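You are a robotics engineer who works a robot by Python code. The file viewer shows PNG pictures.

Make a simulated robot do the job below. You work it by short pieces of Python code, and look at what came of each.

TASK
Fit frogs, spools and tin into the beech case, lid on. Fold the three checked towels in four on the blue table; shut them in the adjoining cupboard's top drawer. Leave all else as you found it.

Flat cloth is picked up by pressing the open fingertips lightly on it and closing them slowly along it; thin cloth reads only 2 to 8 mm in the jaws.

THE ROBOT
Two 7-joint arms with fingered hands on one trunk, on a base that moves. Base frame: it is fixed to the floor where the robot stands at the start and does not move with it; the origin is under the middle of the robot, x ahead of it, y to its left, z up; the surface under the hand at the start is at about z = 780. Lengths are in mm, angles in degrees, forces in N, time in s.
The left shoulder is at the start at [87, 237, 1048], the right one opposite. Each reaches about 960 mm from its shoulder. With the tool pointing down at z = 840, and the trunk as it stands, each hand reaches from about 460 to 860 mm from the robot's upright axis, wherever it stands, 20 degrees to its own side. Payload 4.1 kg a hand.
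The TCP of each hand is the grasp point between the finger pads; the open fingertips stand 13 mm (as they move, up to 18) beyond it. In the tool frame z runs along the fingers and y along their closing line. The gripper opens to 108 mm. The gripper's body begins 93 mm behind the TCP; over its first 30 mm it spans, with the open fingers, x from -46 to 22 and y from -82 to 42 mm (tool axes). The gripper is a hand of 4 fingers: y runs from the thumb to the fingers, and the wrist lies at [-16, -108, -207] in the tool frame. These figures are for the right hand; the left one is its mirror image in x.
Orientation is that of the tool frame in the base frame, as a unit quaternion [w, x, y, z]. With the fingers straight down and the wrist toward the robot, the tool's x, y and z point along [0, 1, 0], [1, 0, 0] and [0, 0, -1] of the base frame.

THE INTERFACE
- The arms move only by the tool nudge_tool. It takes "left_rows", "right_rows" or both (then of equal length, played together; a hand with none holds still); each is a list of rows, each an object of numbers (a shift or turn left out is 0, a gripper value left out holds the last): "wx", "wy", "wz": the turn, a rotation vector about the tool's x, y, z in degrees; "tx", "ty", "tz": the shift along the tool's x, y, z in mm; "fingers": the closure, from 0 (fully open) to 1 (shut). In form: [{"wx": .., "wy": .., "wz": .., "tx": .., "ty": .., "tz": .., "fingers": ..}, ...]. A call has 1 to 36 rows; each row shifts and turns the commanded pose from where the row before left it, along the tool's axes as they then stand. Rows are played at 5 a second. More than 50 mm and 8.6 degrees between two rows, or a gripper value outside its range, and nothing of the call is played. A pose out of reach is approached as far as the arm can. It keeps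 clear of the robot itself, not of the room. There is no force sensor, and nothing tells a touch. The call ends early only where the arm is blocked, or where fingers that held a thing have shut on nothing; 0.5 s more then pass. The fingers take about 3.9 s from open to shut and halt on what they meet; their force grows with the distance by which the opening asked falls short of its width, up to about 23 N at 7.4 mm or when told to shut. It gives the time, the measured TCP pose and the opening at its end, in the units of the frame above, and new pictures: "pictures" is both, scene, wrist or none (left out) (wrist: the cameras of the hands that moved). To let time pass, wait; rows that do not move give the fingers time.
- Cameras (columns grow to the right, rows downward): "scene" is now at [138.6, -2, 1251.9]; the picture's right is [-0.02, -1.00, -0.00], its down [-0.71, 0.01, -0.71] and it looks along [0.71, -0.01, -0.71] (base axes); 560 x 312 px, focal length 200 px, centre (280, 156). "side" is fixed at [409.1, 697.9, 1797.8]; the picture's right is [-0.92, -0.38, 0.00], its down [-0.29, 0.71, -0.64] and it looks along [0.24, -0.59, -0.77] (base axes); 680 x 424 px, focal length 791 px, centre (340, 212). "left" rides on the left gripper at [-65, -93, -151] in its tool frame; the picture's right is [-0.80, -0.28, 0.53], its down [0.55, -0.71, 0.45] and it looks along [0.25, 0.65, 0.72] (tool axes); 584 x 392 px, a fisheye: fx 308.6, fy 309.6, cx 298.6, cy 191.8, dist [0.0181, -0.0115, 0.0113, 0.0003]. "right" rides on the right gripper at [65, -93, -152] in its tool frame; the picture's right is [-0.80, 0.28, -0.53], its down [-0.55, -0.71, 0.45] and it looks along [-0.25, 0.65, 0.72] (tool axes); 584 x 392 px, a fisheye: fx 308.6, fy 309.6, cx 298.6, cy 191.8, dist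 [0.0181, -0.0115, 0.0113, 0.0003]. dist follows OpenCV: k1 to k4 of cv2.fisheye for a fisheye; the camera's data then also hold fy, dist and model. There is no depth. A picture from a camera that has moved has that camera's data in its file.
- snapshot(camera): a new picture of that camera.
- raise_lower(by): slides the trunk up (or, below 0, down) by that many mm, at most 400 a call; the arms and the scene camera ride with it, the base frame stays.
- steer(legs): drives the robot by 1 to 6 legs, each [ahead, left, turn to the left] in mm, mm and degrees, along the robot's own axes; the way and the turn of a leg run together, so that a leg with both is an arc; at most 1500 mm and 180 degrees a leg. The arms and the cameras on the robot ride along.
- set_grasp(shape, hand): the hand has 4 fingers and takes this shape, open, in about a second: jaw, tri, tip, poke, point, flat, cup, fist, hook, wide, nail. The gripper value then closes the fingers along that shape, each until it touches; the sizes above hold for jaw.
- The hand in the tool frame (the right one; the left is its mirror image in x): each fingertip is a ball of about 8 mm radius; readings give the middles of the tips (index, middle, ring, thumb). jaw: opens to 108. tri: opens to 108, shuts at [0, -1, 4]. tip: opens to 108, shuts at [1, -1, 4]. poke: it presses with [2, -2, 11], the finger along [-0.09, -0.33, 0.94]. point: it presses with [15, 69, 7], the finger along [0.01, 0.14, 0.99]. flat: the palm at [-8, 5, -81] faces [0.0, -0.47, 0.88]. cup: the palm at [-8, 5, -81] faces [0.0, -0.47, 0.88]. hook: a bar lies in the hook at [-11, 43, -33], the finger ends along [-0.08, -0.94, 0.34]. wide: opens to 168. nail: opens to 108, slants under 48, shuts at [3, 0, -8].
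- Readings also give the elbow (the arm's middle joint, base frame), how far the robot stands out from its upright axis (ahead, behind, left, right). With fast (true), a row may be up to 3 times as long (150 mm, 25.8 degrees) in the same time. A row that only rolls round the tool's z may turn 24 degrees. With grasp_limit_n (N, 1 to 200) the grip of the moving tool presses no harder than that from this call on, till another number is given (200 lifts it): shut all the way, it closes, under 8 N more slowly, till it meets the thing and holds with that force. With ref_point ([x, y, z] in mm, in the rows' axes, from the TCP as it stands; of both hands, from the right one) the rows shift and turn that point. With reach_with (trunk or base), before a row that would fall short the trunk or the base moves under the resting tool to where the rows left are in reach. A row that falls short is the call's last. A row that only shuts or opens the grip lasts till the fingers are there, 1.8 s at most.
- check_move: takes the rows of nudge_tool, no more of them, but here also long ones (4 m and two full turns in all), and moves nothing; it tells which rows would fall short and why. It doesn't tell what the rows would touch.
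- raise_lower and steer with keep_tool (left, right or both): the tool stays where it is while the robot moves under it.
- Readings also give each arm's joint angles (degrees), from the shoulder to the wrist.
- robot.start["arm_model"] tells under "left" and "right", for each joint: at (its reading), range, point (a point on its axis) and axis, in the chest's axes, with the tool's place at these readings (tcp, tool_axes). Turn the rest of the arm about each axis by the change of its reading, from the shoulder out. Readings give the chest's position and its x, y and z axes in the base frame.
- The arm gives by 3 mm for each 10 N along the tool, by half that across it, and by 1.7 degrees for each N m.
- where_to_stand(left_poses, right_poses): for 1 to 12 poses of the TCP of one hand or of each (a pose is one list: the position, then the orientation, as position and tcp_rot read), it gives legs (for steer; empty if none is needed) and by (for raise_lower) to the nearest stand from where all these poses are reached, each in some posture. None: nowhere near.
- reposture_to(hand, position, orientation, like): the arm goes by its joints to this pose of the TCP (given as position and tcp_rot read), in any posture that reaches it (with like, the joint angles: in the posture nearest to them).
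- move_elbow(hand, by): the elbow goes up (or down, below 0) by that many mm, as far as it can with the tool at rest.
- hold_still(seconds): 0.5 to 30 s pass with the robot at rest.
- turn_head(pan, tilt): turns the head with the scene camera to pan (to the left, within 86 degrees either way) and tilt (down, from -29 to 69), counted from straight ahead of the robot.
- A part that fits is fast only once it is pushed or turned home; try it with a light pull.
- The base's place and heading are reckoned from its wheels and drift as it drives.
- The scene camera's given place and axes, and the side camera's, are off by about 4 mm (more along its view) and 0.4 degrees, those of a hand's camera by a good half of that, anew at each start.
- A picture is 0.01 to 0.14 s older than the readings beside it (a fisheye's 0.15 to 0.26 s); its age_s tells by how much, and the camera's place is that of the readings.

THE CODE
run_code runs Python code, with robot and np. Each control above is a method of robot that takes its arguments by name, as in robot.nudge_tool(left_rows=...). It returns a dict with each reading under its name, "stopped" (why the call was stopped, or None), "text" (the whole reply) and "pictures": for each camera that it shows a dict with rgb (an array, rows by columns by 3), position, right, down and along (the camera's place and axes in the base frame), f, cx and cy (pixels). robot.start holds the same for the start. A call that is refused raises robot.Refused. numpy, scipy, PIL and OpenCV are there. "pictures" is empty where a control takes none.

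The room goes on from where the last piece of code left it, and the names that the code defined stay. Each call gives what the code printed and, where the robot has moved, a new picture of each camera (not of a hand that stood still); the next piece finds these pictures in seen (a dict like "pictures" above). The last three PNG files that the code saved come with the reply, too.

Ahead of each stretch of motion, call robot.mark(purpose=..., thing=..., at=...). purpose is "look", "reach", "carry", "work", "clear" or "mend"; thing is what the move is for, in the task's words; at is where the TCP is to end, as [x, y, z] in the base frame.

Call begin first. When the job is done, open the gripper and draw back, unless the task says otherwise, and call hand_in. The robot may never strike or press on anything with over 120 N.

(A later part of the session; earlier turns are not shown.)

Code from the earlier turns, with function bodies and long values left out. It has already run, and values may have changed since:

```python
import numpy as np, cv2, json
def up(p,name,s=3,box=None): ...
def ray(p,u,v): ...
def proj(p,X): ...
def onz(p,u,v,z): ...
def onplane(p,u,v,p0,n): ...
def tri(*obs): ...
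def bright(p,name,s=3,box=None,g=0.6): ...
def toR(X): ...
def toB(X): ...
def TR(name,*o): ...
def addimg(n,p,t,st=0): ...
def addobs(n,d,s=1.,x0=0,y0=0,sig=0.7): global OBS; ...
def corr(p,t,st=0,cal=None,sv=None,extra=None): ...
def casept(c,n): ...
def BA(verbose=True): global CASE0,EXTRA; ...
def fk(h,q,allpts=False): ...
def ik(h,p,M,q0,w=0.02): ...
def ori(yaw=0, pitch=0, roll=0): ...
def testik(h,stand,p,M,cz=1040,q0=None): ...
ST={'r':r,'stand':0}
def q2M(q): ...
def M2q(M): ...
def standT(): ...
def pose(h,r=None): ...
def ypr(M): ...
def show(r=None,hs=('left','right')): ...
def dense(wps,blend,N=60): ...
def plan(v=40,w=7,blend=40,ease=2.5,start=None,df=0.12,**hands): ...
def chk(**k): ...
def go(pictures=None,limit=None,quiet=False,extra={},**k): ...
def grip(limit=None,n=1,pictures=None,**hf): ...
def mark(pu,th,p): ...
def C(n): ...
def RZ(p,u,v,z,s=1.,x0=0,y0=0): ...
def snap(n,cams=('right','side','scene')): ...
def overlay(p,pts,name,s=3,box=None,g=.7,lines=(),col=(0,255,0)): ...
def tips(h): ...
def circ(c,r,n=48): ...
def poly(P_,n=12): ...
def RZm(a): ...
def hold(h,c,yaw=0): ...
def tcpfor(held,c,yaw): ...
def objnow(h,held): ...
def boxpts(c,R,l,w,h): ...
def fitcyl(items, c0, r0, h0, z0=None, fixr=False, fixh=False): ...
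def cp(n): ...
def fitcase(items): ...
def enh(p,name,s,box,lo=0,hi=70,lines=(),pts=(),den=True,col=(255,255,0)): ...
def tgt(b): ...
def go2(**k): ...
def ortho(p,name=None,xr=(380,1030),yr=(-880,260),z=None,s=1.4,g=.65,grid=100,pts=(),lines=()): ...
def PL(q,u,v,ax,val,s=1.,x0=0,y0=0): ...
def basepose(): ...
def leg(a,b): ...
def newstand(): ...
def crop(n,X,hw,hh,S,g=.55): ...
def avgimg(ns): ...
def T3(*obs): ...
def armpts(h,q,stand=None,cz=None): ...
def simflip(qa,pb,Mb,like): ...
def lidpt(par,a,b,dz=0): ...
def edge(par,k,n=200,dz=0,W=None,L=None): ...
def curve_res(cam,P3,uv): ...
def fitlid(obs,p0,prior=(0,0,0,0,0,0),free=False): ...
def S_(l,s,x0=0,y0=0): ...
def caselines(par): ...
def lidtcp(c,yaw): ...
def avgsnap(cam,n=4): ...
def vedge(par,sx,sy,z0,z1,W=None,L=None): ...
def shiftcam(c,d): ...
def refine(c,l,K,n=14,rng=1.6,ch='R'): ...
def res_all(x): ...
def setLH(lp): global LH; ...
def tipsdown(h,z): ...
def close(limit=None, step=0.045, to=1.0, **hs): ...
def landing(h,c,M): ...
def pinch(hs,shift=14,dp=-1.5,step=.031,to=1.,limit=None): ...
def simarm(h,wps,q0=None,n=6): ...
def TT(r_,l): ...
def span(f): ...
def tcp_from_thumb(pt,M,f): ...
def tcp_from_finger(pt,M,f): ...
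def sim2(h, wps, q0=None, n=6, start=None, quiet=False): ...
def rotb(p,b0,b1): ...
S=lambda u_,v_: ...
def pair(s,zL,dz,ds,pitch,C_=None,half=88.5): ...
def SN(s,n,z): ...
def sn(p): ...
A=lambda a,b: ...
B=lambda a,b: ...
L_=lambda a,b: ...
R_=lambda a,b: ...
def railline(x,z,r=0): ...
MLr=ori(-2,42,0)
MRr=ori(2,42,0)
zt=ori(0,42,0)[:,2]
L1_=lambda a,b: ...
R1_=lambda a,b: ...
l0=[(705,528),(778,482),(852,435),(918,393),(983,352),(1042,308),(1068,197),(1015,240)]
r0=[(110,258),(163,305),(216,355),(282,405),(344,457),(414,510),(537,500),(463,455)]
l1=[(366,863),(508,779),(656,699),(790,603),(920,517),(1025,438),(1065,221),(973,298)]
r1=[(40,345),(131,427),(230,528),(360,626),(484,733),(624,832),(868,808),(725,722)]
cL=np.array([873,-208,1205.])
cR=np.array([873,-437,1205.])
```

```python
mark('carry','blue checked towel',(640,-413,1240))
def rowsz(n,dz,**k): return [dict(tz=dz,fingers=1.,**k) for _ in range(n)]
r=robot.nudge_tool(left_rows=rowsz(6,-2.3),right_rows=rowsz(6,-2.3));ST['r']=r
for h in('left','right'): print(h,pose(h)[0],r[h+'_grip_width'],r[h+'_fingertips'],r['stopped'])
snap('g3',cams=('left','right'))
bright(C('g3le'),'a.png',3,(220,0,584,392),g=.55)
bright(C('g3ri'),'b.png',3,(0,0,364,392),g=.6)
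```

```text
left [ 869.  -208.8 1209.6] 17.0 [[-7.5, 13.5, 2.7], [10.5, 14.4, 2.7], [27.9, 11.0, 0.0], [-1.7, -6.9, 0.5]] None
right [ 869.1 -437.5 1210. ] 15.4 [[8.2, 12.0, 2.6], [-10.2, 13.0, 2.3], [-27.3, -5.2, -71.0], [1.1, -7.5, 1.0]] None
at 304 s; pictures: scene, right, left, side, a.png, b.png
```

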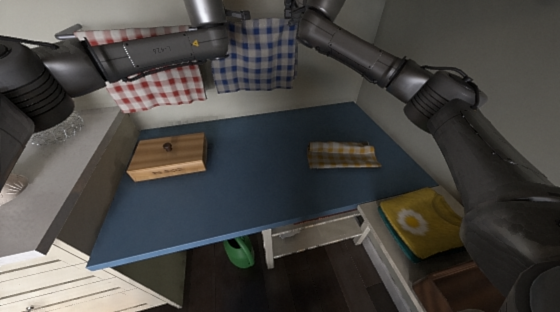

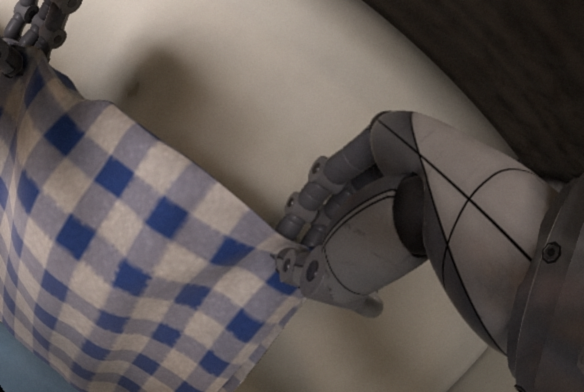

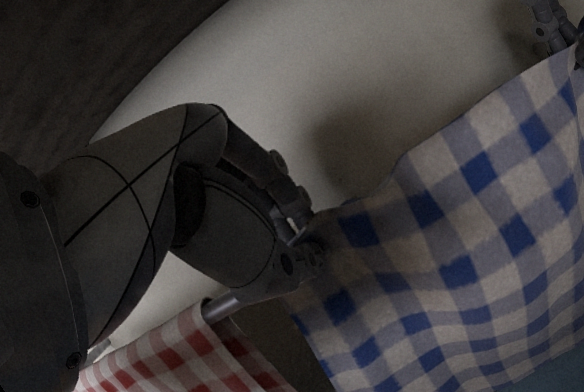

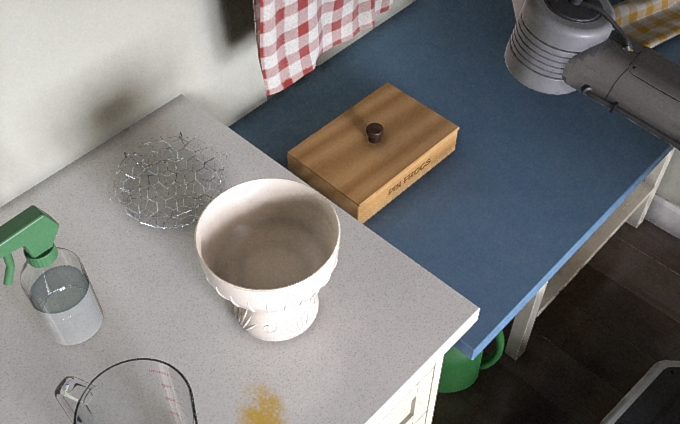

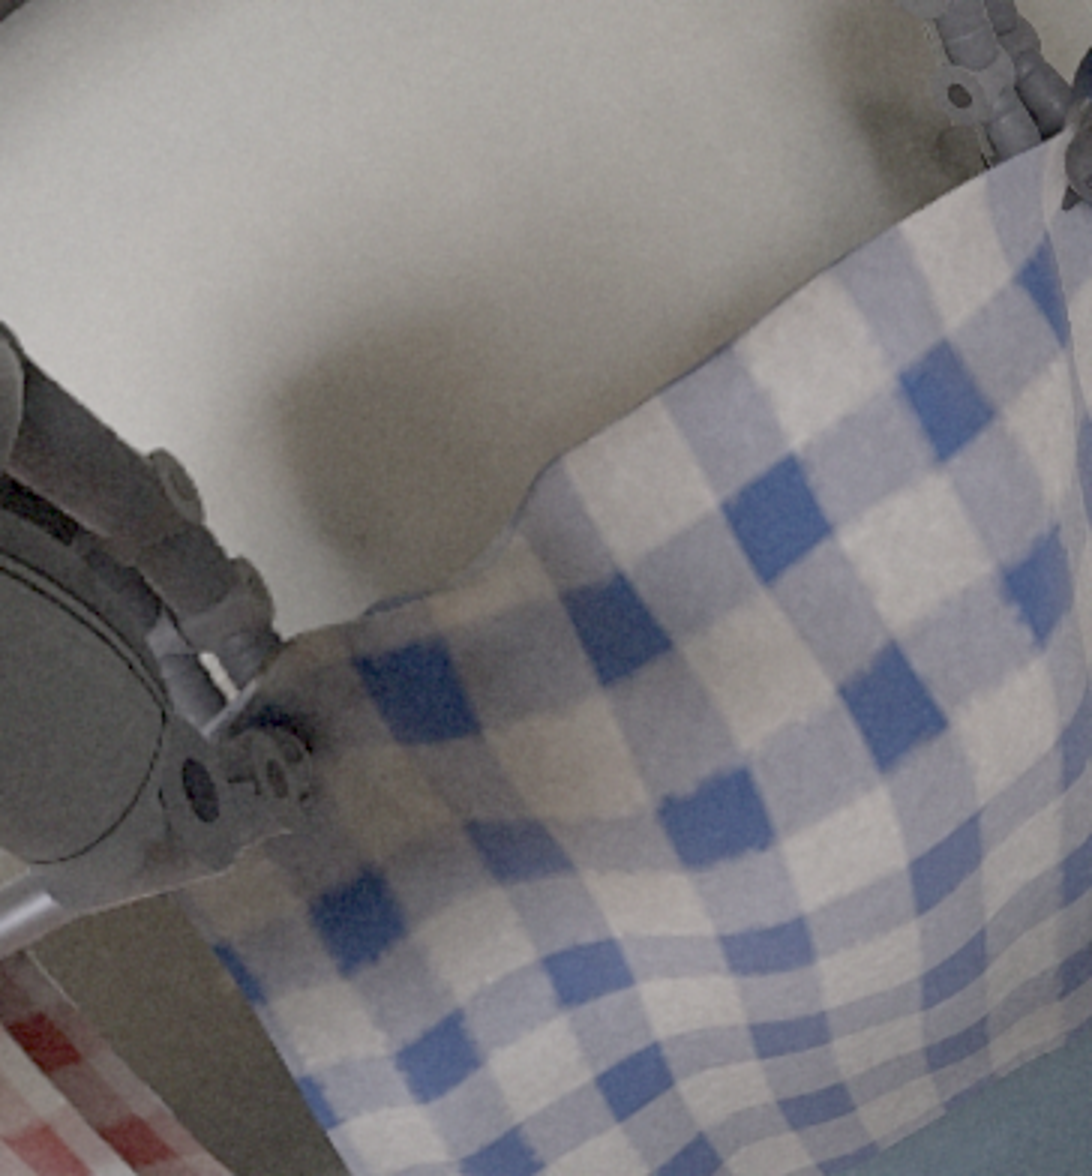

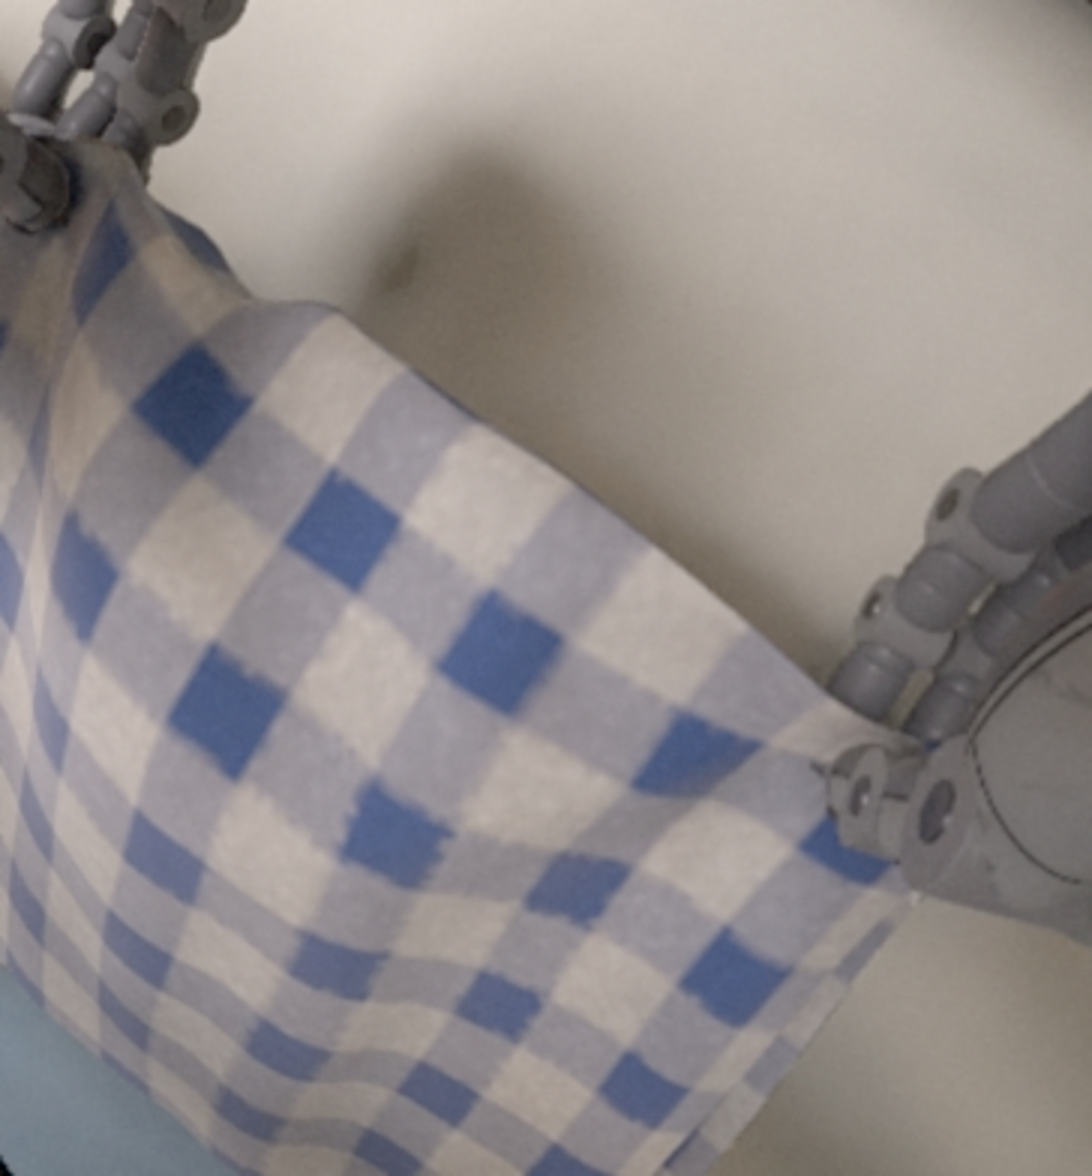

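```python
go2(left=[((848,-207,1243),MLr,1),((760,-196,1275),ori(-2,40,0),1),((620,-172,1262),ori(-2,36,0),1)],right=[((848,-438,1243),MRr,1),((760,-428,1275),ori(2,40,0),1),((620,-404,1262),ori(2,36,0),1)],v=[12,28,34],blend=30,limit=200)
snap('g4',cams=('scene','left','right','side'))
bright(C('g4le'),'a.png',2,g=.55)
bright(C('g4ri'),'b.png',2,g=.6)
bright(C('g4sc'),'c.png',4,(160,0,380,170),g=.6)
```

```text
left [ 620.3 -171.  1260.6] ypr [-2.3 36.   0.4] w 2.6 q [100.2  52.5 -68.3 126.2  39.2 -97.2  92.5] elb [ 414.4  188.2 1296. ]
right [ 621.3 -403.8 1261.6] ypr [ 1.8 35.8  0.1] w 1.3 q [ 76.7  64.  -42.9 128.4  39.4 -84.4  69.9] elb [ 306.5 -706.5 1201. ]
t 311.6 stopped None chest [ -20.5 -184.3 1146. ]
at 312 s; pictures: scene, right, left, side, a.png, b.png, c.png
```

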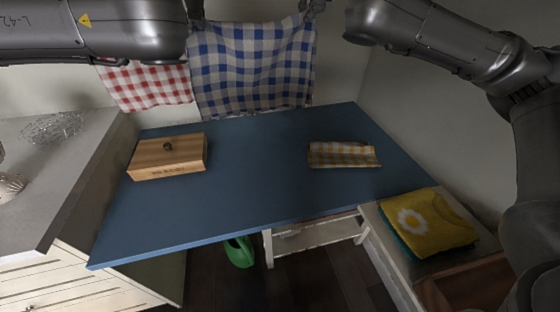

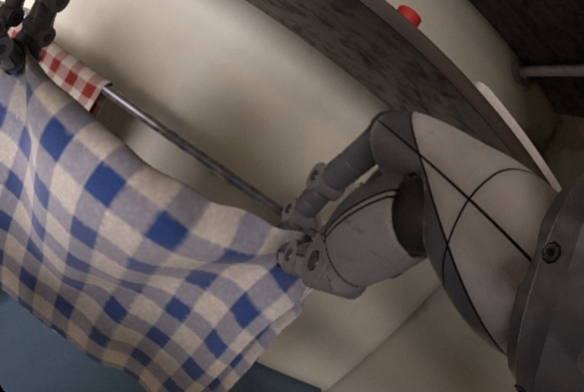

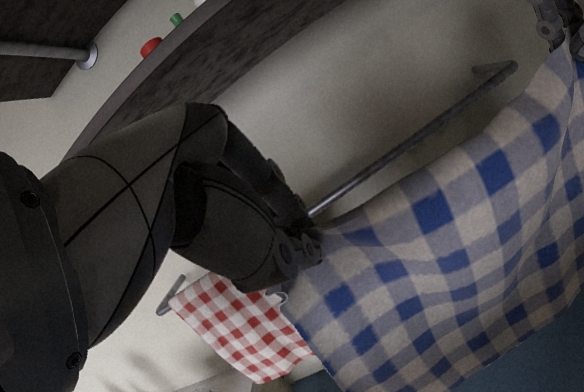

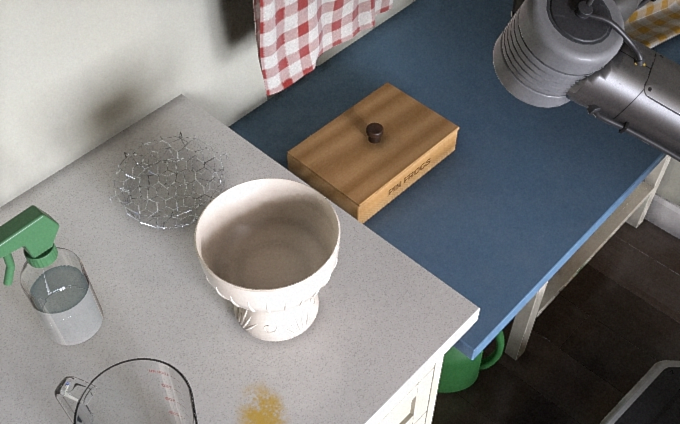

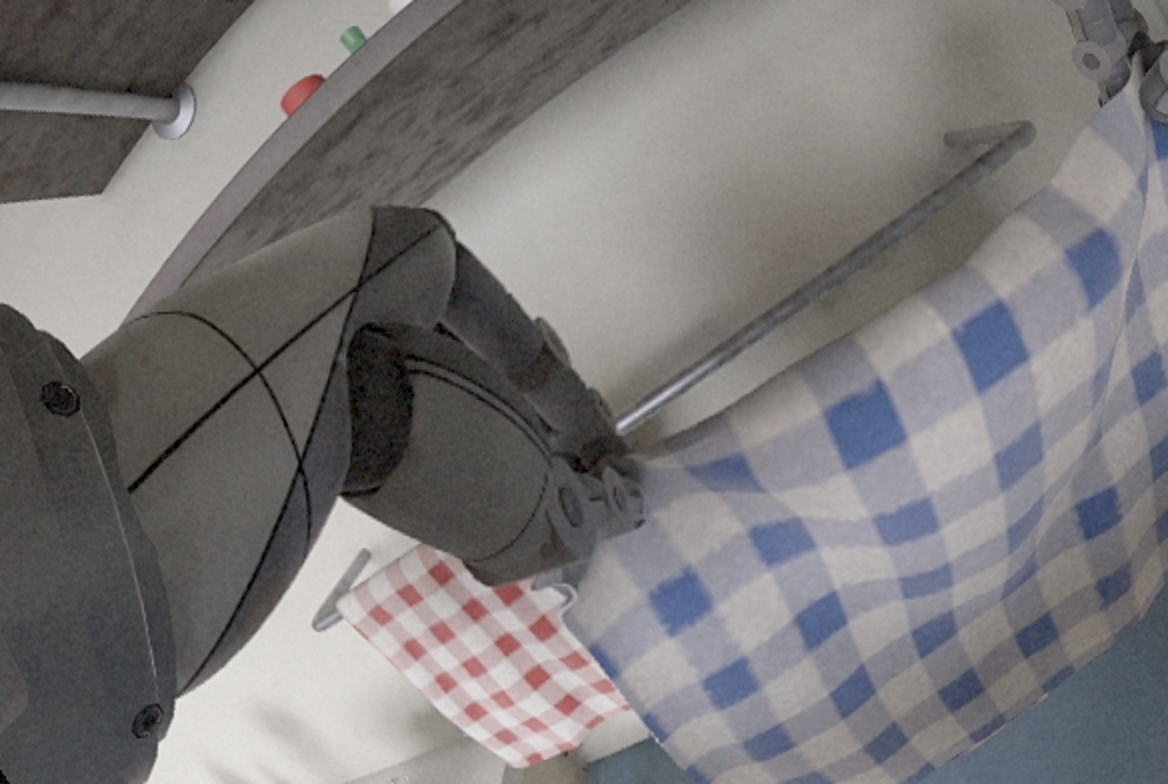

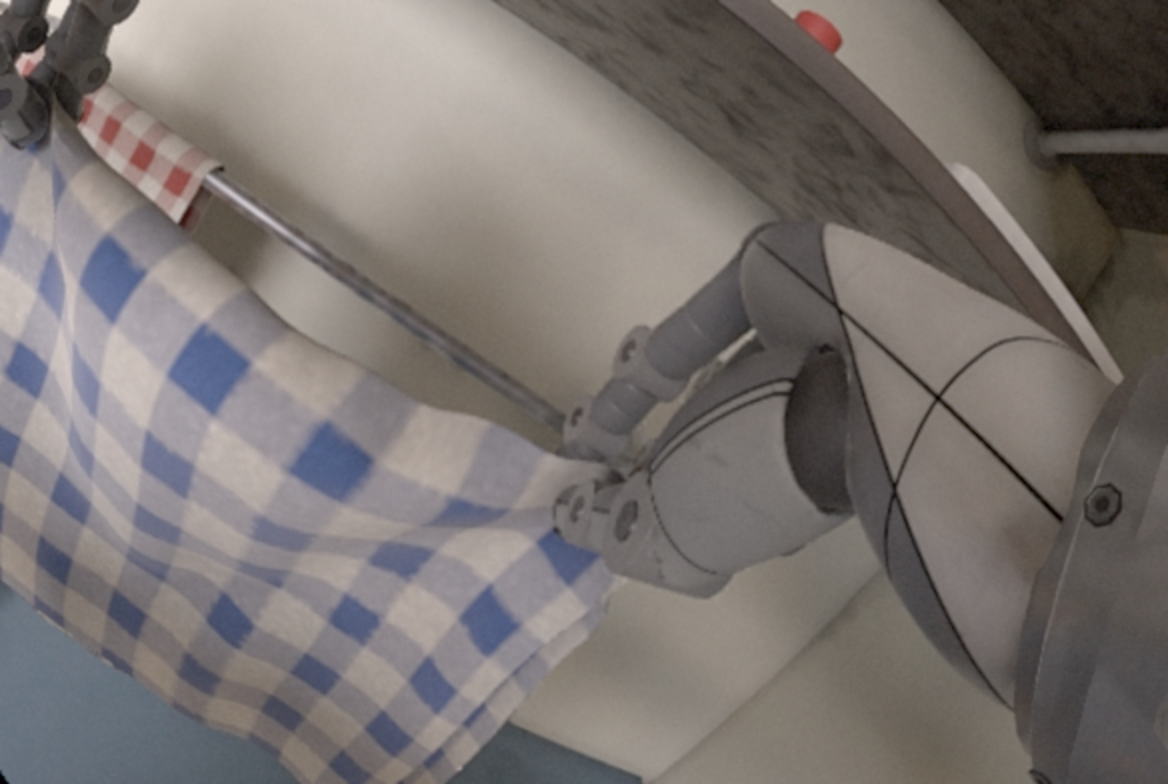

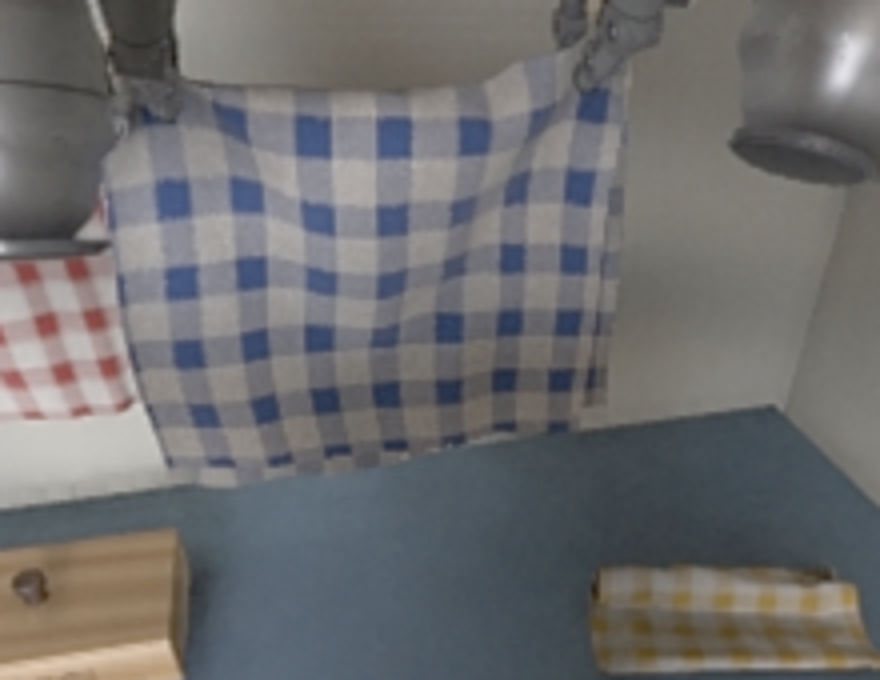

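```python
yl,yr=-141,-379
W=[((800,1052),30),((728,1005),30),((560,835),25),((528,808),24)]
Lw=[((x,yl,z),ori(-2,p,0),1) for (x,z),p in W];Rw=[((x,yr,z),ori(2,p,0),1) for (x,z),p in W]
simarm('left',[w[:2] for w in Lw]);simarm('right',[w[:2] for w in Rw])
mark('carry','blue checked towel',(528,yr,808))
go2(left=Lw,right=Rw,v=[38,26,26,14],blend=30)
snap('g5',cams=('scene','left','right','side'))
bright(C('g5le'),'a.png',2,g=.55)
bright(C('g5ri'),'b.png',2,g=.6)
bright(C('g5sc'),'c.png',4,(160,80,380,230),g=.6)
```

```text
left [ 800 -141 1052] q [ 82.  46. -80.  96.  22. -67.  90.] e 0.0 el [ 440.  181. 1168.] wr [ 603. -118. 1177.]
left [ 728 -141 1005] q [ 76.  48. -82. 110.  14. -76.  97.] e 0.0 el [ 429.  206. 1140.] wr [ 531. -118. 1130.]
left [ 560 -141  835] q [ 59.  44. -94. 126.  -5. -93. 108.] e 0.0 el [ 397.  215. 1023.] wr [ 375. -118.  977.]
left [ 528 -141  808] q [ 56.  42. -96. 127.  -9. -96. 110.] e 0.0 el [ 387.  213. 1000.] wr [ 346. -118.  953.]
right [ 800 -379 1052] q [ 67.  44. -57.  94.  21. -60.  66.] e 0.0 el [ 366. -628. 1087.] wr [ 604. -402. 1177.]
right [ 728 -379 1005] q [ 58.  48. -57. 109.  13. -66.  72.] e 0.0 el [ 329. -662. 1050.] wr [ 532. -402. 1130.]
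right [ 560 -379  835] q [ 34.  51. -65. 126. -10. -72.  82.] e 0.0 el [ 221. -699.  948.] wr [ 375. -401.  977.]
right [ 528 -379  808] q [ 30.  51. -67. 127. -15. -72.  83.] e 0.0 el [ 197. -703.  934.] wr [ 346. -401.  953.]
left [ 529.2 -143.4  808. ] ypr [-2.2 24.1 -0. ] w 2.6 q [ 56.1  41.8 -96.4 127.2  -9.2 -96.5 109.8] elb [ 388.6  211.7 1000. ]
right [ 527.4 -378.7  808.6] ypr [ 2.  23.8 -0.1] w 0.6 q [ 29.2  50.7 -66.1 128.3 -14.7 -73.2  82.2] elb [ 195.  -702.1  931. ]
t 318.2 stopped None chest [ -21.4 -184.1 1146.7]
at 318 s; pictures: scene, right, left, side, a.png, b.png, c.png
```

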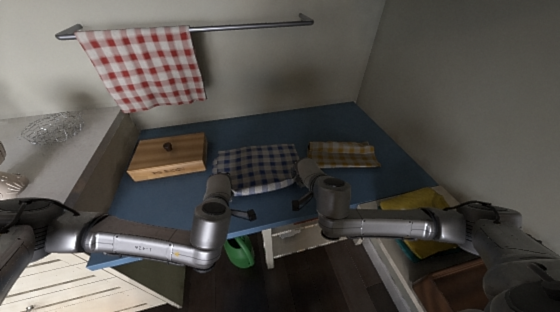

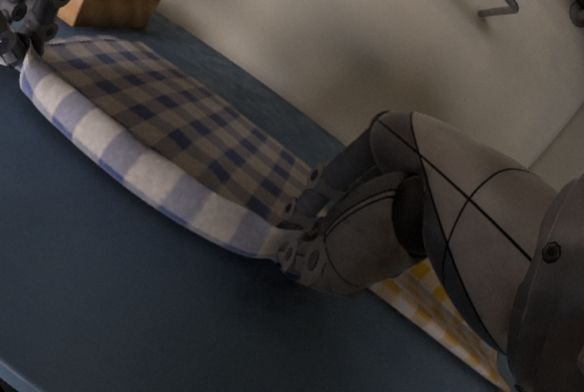

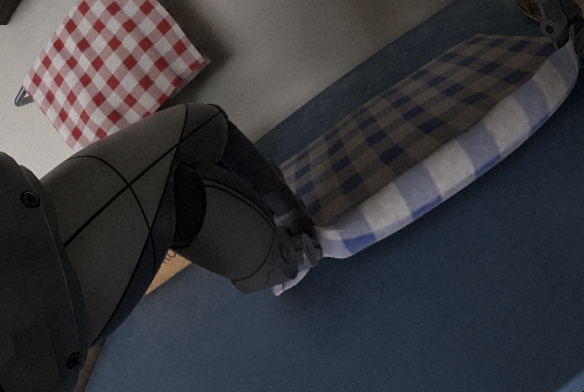

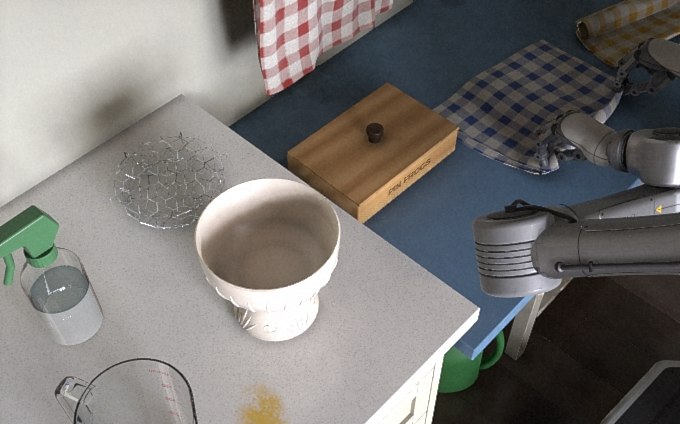

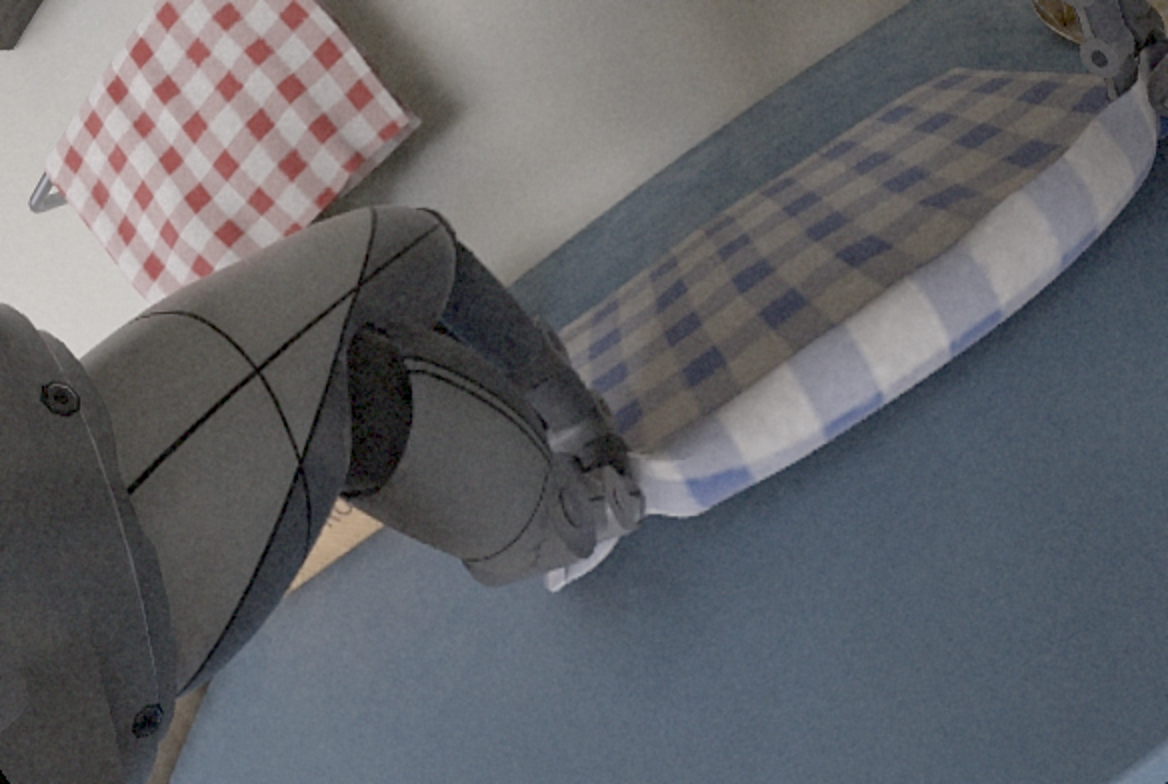

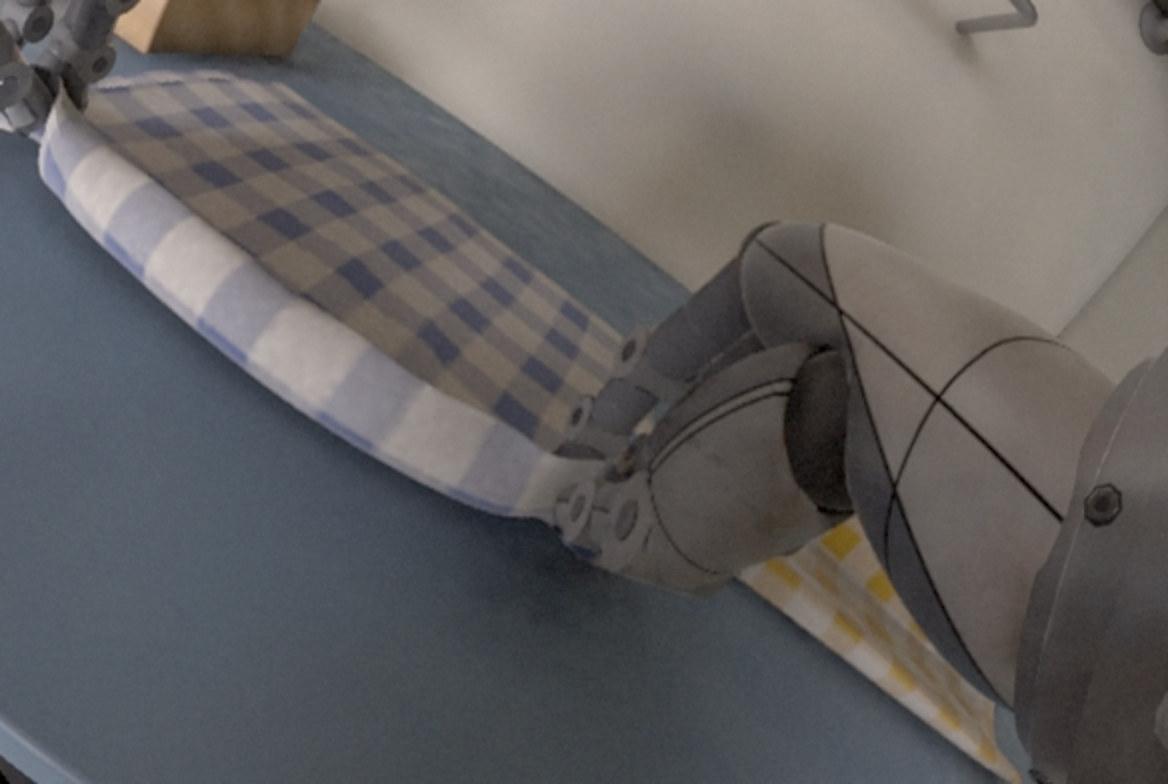

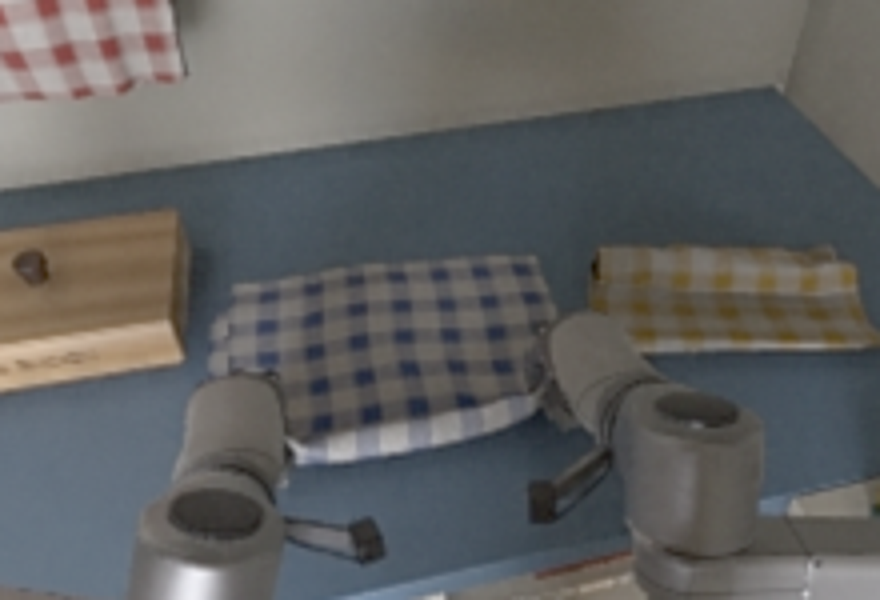

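```python
p=dict(C('g5si'));p['rgb']=avgsnap('side',6)
bright(p,'a.png',6,(410,20,630,190),g=.6)
ortho(p,'b.png',xr=(480,800),yr=(-460,-40),z=790,s=2.6,grid=40,g=.6)
p=dict(C('g5sc'));p['rgb']=avgsnap('scene',8)
ortho(p,'c.png',xr=(480,800),yr=(-460,-40),z=790,s=2.6,grid=40,g=.5)
```

```text
at 318 s; pictures: a.png, b.png, c.png
```

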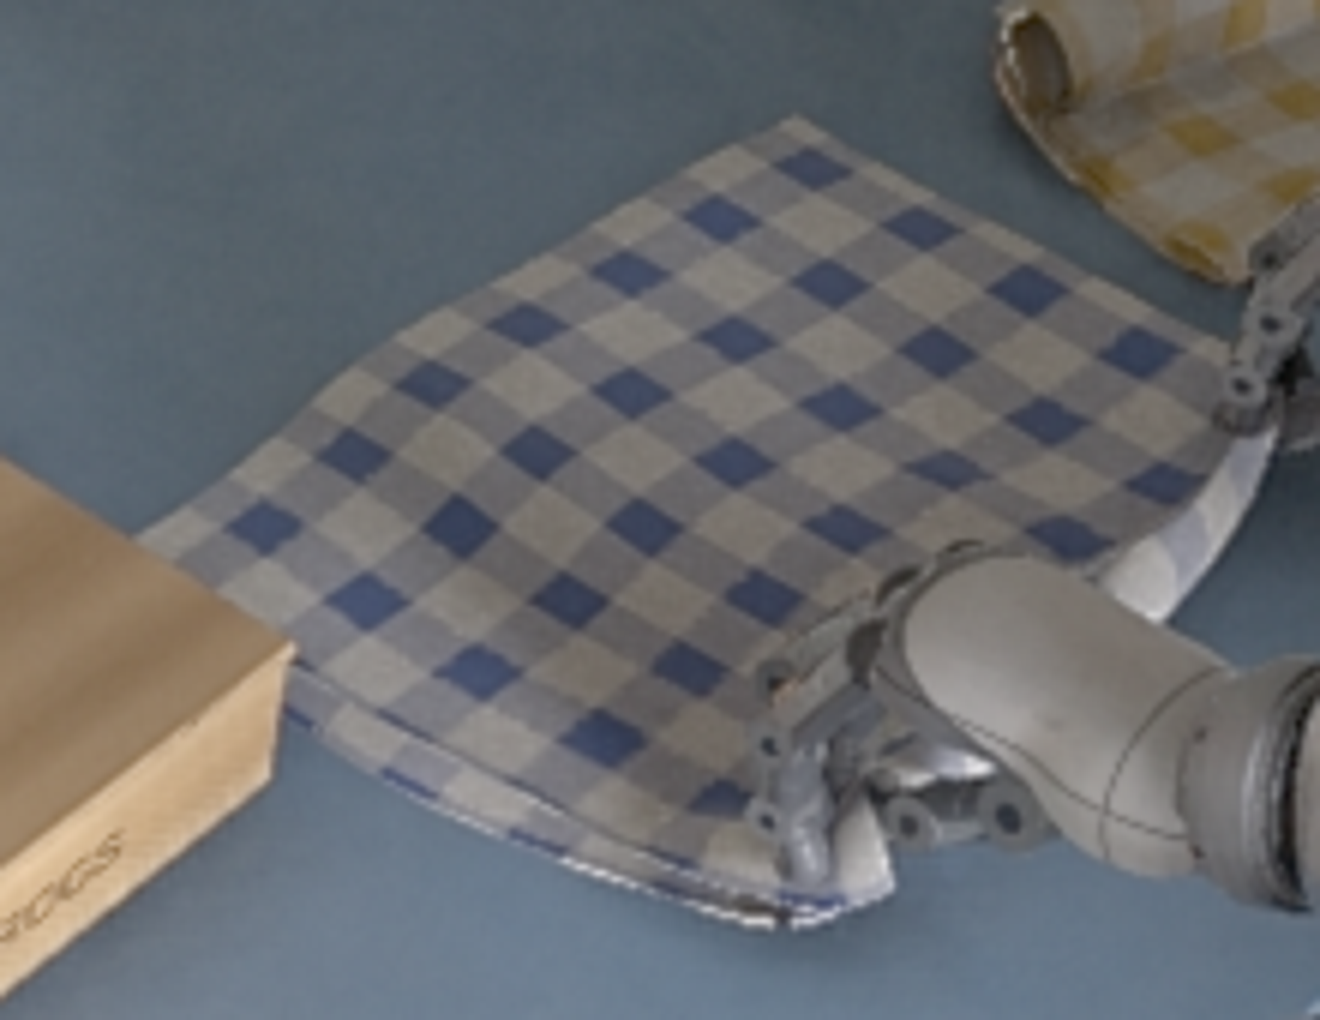

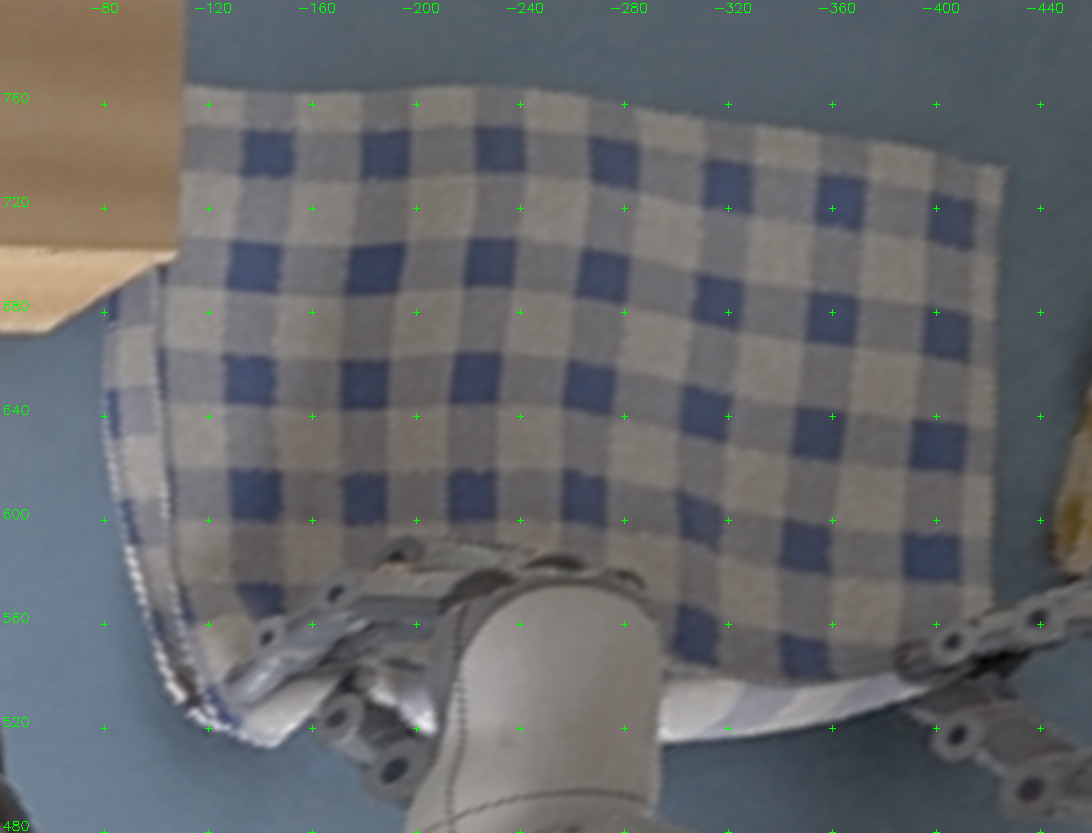

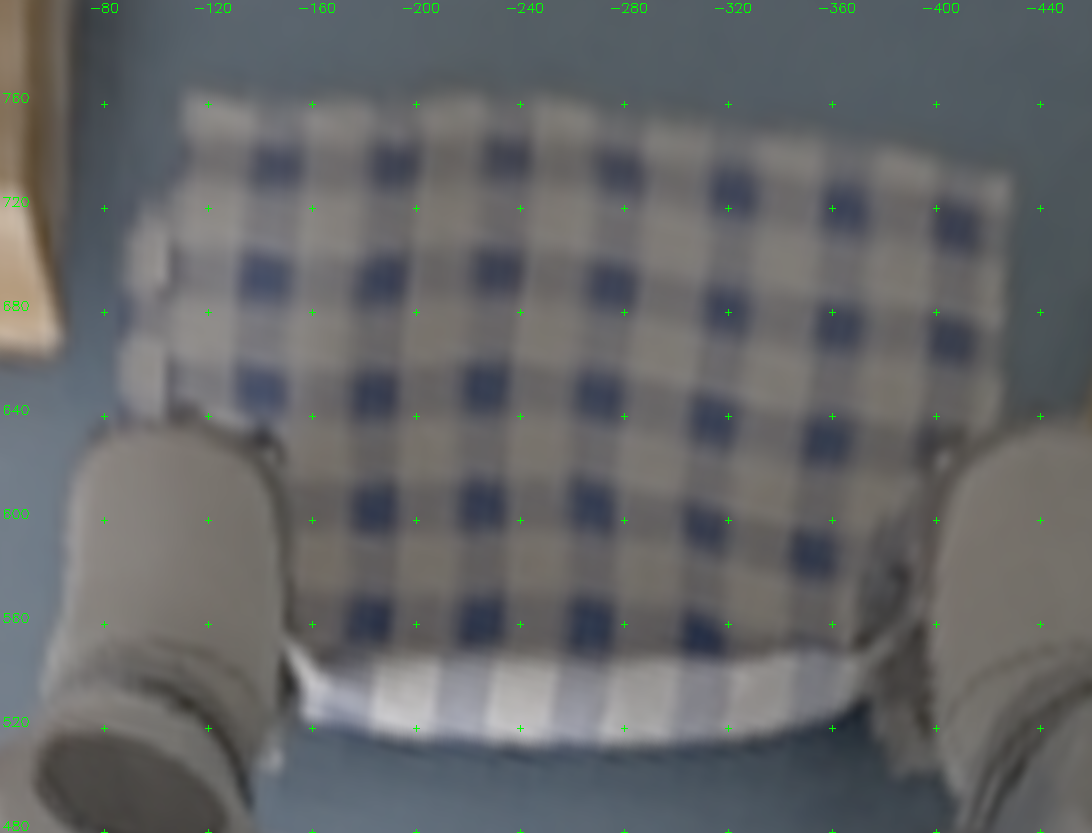

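```python
bp=np.array(basepose());cz=ST['r']['chest position'][2]
bL=bp+[0,0,22]
for far in('left','right'):
    print('far',far)
    for h,yw in(('left',-90),('right',90)):
        x=705 if h==far else 548
        p0=pose(h)[0];xp=x-90
        top=np.array([x,-260,965.])
        sim2(h,[(bp,cz,p0+[-10,0,50],ori(0,15,0)),(bp,cz,(x,-260,880),ori(yw,2,0)),(bp,cz,(x,-260,790),ori(yw,2,0)),(bp,cz,top,ori(yw,0,0)),
                (bL,cz,rotb(top,bp,bL),ori(yw+22,0,0)),(bL,cz,(xp,210,965),ori(yw,0,0)),(bL,cz,(xp,0,810),ori(yw,-15 if h=='left' else 15,0))],n=10)
```

```text
far left
left [ 519. -143.  858.] q [  60.   43.  -88.  134.   10. -101.  107.] e 0.0 el [ 403.  209. 1033.] wr [ 361. -127. 1030.]
left [ 705 -260  880] q [ 81.  28. -74.  65. 112. -55. -43.] e 0.0 el [ 462.   75. 1134.] wr [ 721. -145. 1083.]
left [ 705 -260  790] q [ 75.  23. -74.  58. 111. -52. -50.] e 0.0 el [ 456.   55. 1082.] wr [ 721. -145.  993.]
left [ 705. -260.  965.] q [ 88.  31. -72.  66. 114. -61. -39.] e 0.0 el [ 463.   75. 1186.] wr [ 721. -152. 1172.]
left [680.  20. 965.] q [ 88.  31. -72.  66. 114. -61. -39.] e 0.0 el [ 331.  239. 1186.] wr [ 655.  126. 1172.]
left [615 210 965] q [ 83.  41. -65.  55. 123. -88. -76.] e 0.0 el [ 288.  306. 1176.] wr [ 631.  318. 1172.]
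left [615   0 810] q [ 81.  24. -81.  72. 103. -65. -50.] e 0.0 el [ 339.  214. 1117.] wr [ 631.   51. 1038.]
right [ 517. -379.  859.] q [ 37.  52. -62. 136.   5. -85.  79.] e 0.0 el [ 233. -702.  966.] wr [ 359. -395. 1031.]
right [ 548 -260  880] q [ 70.  49. -69. 109.  99. -53. -27.] e 0.0 el [ 357. -648. 1115.] wr [ 564. -375. 1083.]
right [ 548 -260  790] q [ 64.  45. -73. 104.  94. -48. -32.] e 0.0 el [ 353. -637. 1065.] wr [ 564. -375.  993.]
right [ 548. -260.  965.] q [ 78.  51. -65. 110. 105. -59. -24.] e 0.0 el [ 362. -646. 1166.] wr [ 564. -368. 1172.]
right [535. -39. 965.] q [ 78.  51. -65. 110. 105. -59. -24.] e 0.0 el [ 507. -467. 1166.] wr [ 590. -133. 1172.]
right [458 210 965] q [ 89.  19. -75.  93.  76. -53.  24.] e 0.0 el [ 493. -241. 1167.] wr [ 474.  102. 1172.]
right [458   0 810] q [ 54.  47. -77. 122.  41. -34.  26.] e 0.0 el [ 467. -498. 1014.] wr [ 474. -158.  982.]
far right
left [ 519. -143.  858.] q [  60.   43.  -88.  134.   10. -101.  107.] e 0.0 el [ 403.  209. 1033.] wr [ 361. -127. 1030.]
left [ 548 -260  880] q [ 92.  43. -97. 109.  98. -28.  -8.] e 0.0 el [ 447.  149. 1218.] wr [ 564. -145. 1083.]
left [ 548 -260  790] q [  85.   38. -102.  104.   89.  -22.   -7.] e 0.0 el [ 454.  134. 1162.] wr [ 564. -145.  993.]
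left [ 548. -260.  965.] q [ 98.  46. -91. 109. 107. -37. -10.] e 0.0 el [ 436.  153. 1266.] wr [ 564. -152. 1172.]
left [535. -39. 965.] q [ 98.  46. -91. 109. 107. -37. -10.] e 0.0 el [ 276.  301. 1266.] wr [ 509.   67. 1172.]
left [458 210 965] q [ 83.  69. -76. 101. 133. -69. -67.] e 0.0 el [ 149.  411. 1226.] wr [ 474.  318. 1172.]
left [458   0 810] q [ 85.  42. -95. 114.  93. -48. -23.] e 0.0 el [ 288.  306. 1174.] wr [ 474.   51. 1038.]
right [ 517. -379.  859.] q [ 37.  52. -62. 136.   5. -85.  79.] e 0.0 el [ 233. -702.  966.] wr [ 359. -395. 1031.]
right [ 705 -260  880] q [ 75.  29. -59.  63. 106. -70. -54.] e 0.0 el [ 413. -526. 1099.] wr [ 721. -375. 1083.]
right [ 705 -260  790] q [ 69.  24. -60.  55. 105. -66. -61.] e 0.0 el [ 408. -503. 1054.] wr [ 721. -375.  993.]
right [ 705. -260.  965.] q [ 81.  32. -58.  65. 108. -75. -48.] e 0.0 el [ 418. -528. 1148.] wr [ 721. -368. 1172.]
right [680.  20. 965.] q [ 81.  32. -58.  65. 108. -75. -48.] e 0.0 el [ 515. -337. 1148.] wr [ 736.  -75. 1172.]
right [615 210 965] q [ 89.  13. -67.  58.  93. -58. -12.] e 0.0 el [ 477. -205. 1160.] wr [ 631.  102. 1172.]
right [615   0 810] q [ 59.  44. -67.  97.  85. -34. -17.] e 0.0 el [ 486. -465. 1037.] wr [ 631. -158.  982.]
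at 318 s; pictures: none, as the robot has not moved
```

```python
mark('clear','blue checked towel',(515,-379,850))
go2(left=[((530,-143,808),ori(-2,20,0),.82)],right=[((529,-379,808),ori(2,20,0),.82)],v=10,df=.05,ease=0)
mark('reach','blue checked towel',(548,-264,790))
go2(left=[((518,-143,845),ori(-4,14,0),.75),((610,-180,880),ori(-45,5,0),.55),((705,-255,850),ori(-90,1.6,0),.5)],
    right=[((517,-379,845),ori(4,14,0),.75),((520,-335,880),ori(45,5,0),.55),((548,-264,850),ori(90,1.6,0),.5)],v=[14,30,30],w=7.5,blend=30,df=.06)
snap('g6',cams=('scene','left','right','side'))
ortho(C('g6si'),'a.png',xr=(480,800),yr=(-460,-40),z=790,s=2.6,grid=40,g=.6)
ortho(C('g6le'),'b.png',xr=(480,800),yr=(-460,-40),z=790,s=2.6,grid=40,g=.5)
ortho(C('g6ri'),'c.png',xr=(480,800),yr=(-460,-40),z=790,s=2.6,grid=40,g=.5)
```

```text
left [ 530.3 -142.7  807.2] ypr [-1.8 20.2 -0.1] w 17.6 q [ 56.7  42.4 -94.2 127.9  -3.7 -95.4 108.8] elb [ 390.1  213.4 1005.1]
right [ 529.  -379.1  808.1] ypr [ 2.3 20.4  0. ] w 19.5 q [ 31.6  51.6 -66.4 128.9  -8.9 -73.9  81.5] elb [ 206.4 -704.2  943. ]
t 319.5 stopped None chest [ -21.4 -184.1 1146.3]
left [ 705.2 -255.4  850.2] ypr [-89.8   1.9  -0.5] w 53.8 q [ 83.3  29.1 -81.1  65.3 118.8 -50.  -45.9] elb [ 463.5   76.3 1141. ]
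right [ 548.3 -264.   849.9] ypr [90.1  1.8  0.2] w 52.8 q [ 71.6  50.1 -74.8 109.2  99.4 -47.5 -28.5] elb [ 357.7 -649.  1120. ]
t 323.4 stopped None chest [ -19.5 -184.3 1146.3]
at 323 s; pictures: scene, right, left, side, a.png, b.png, c.png
```

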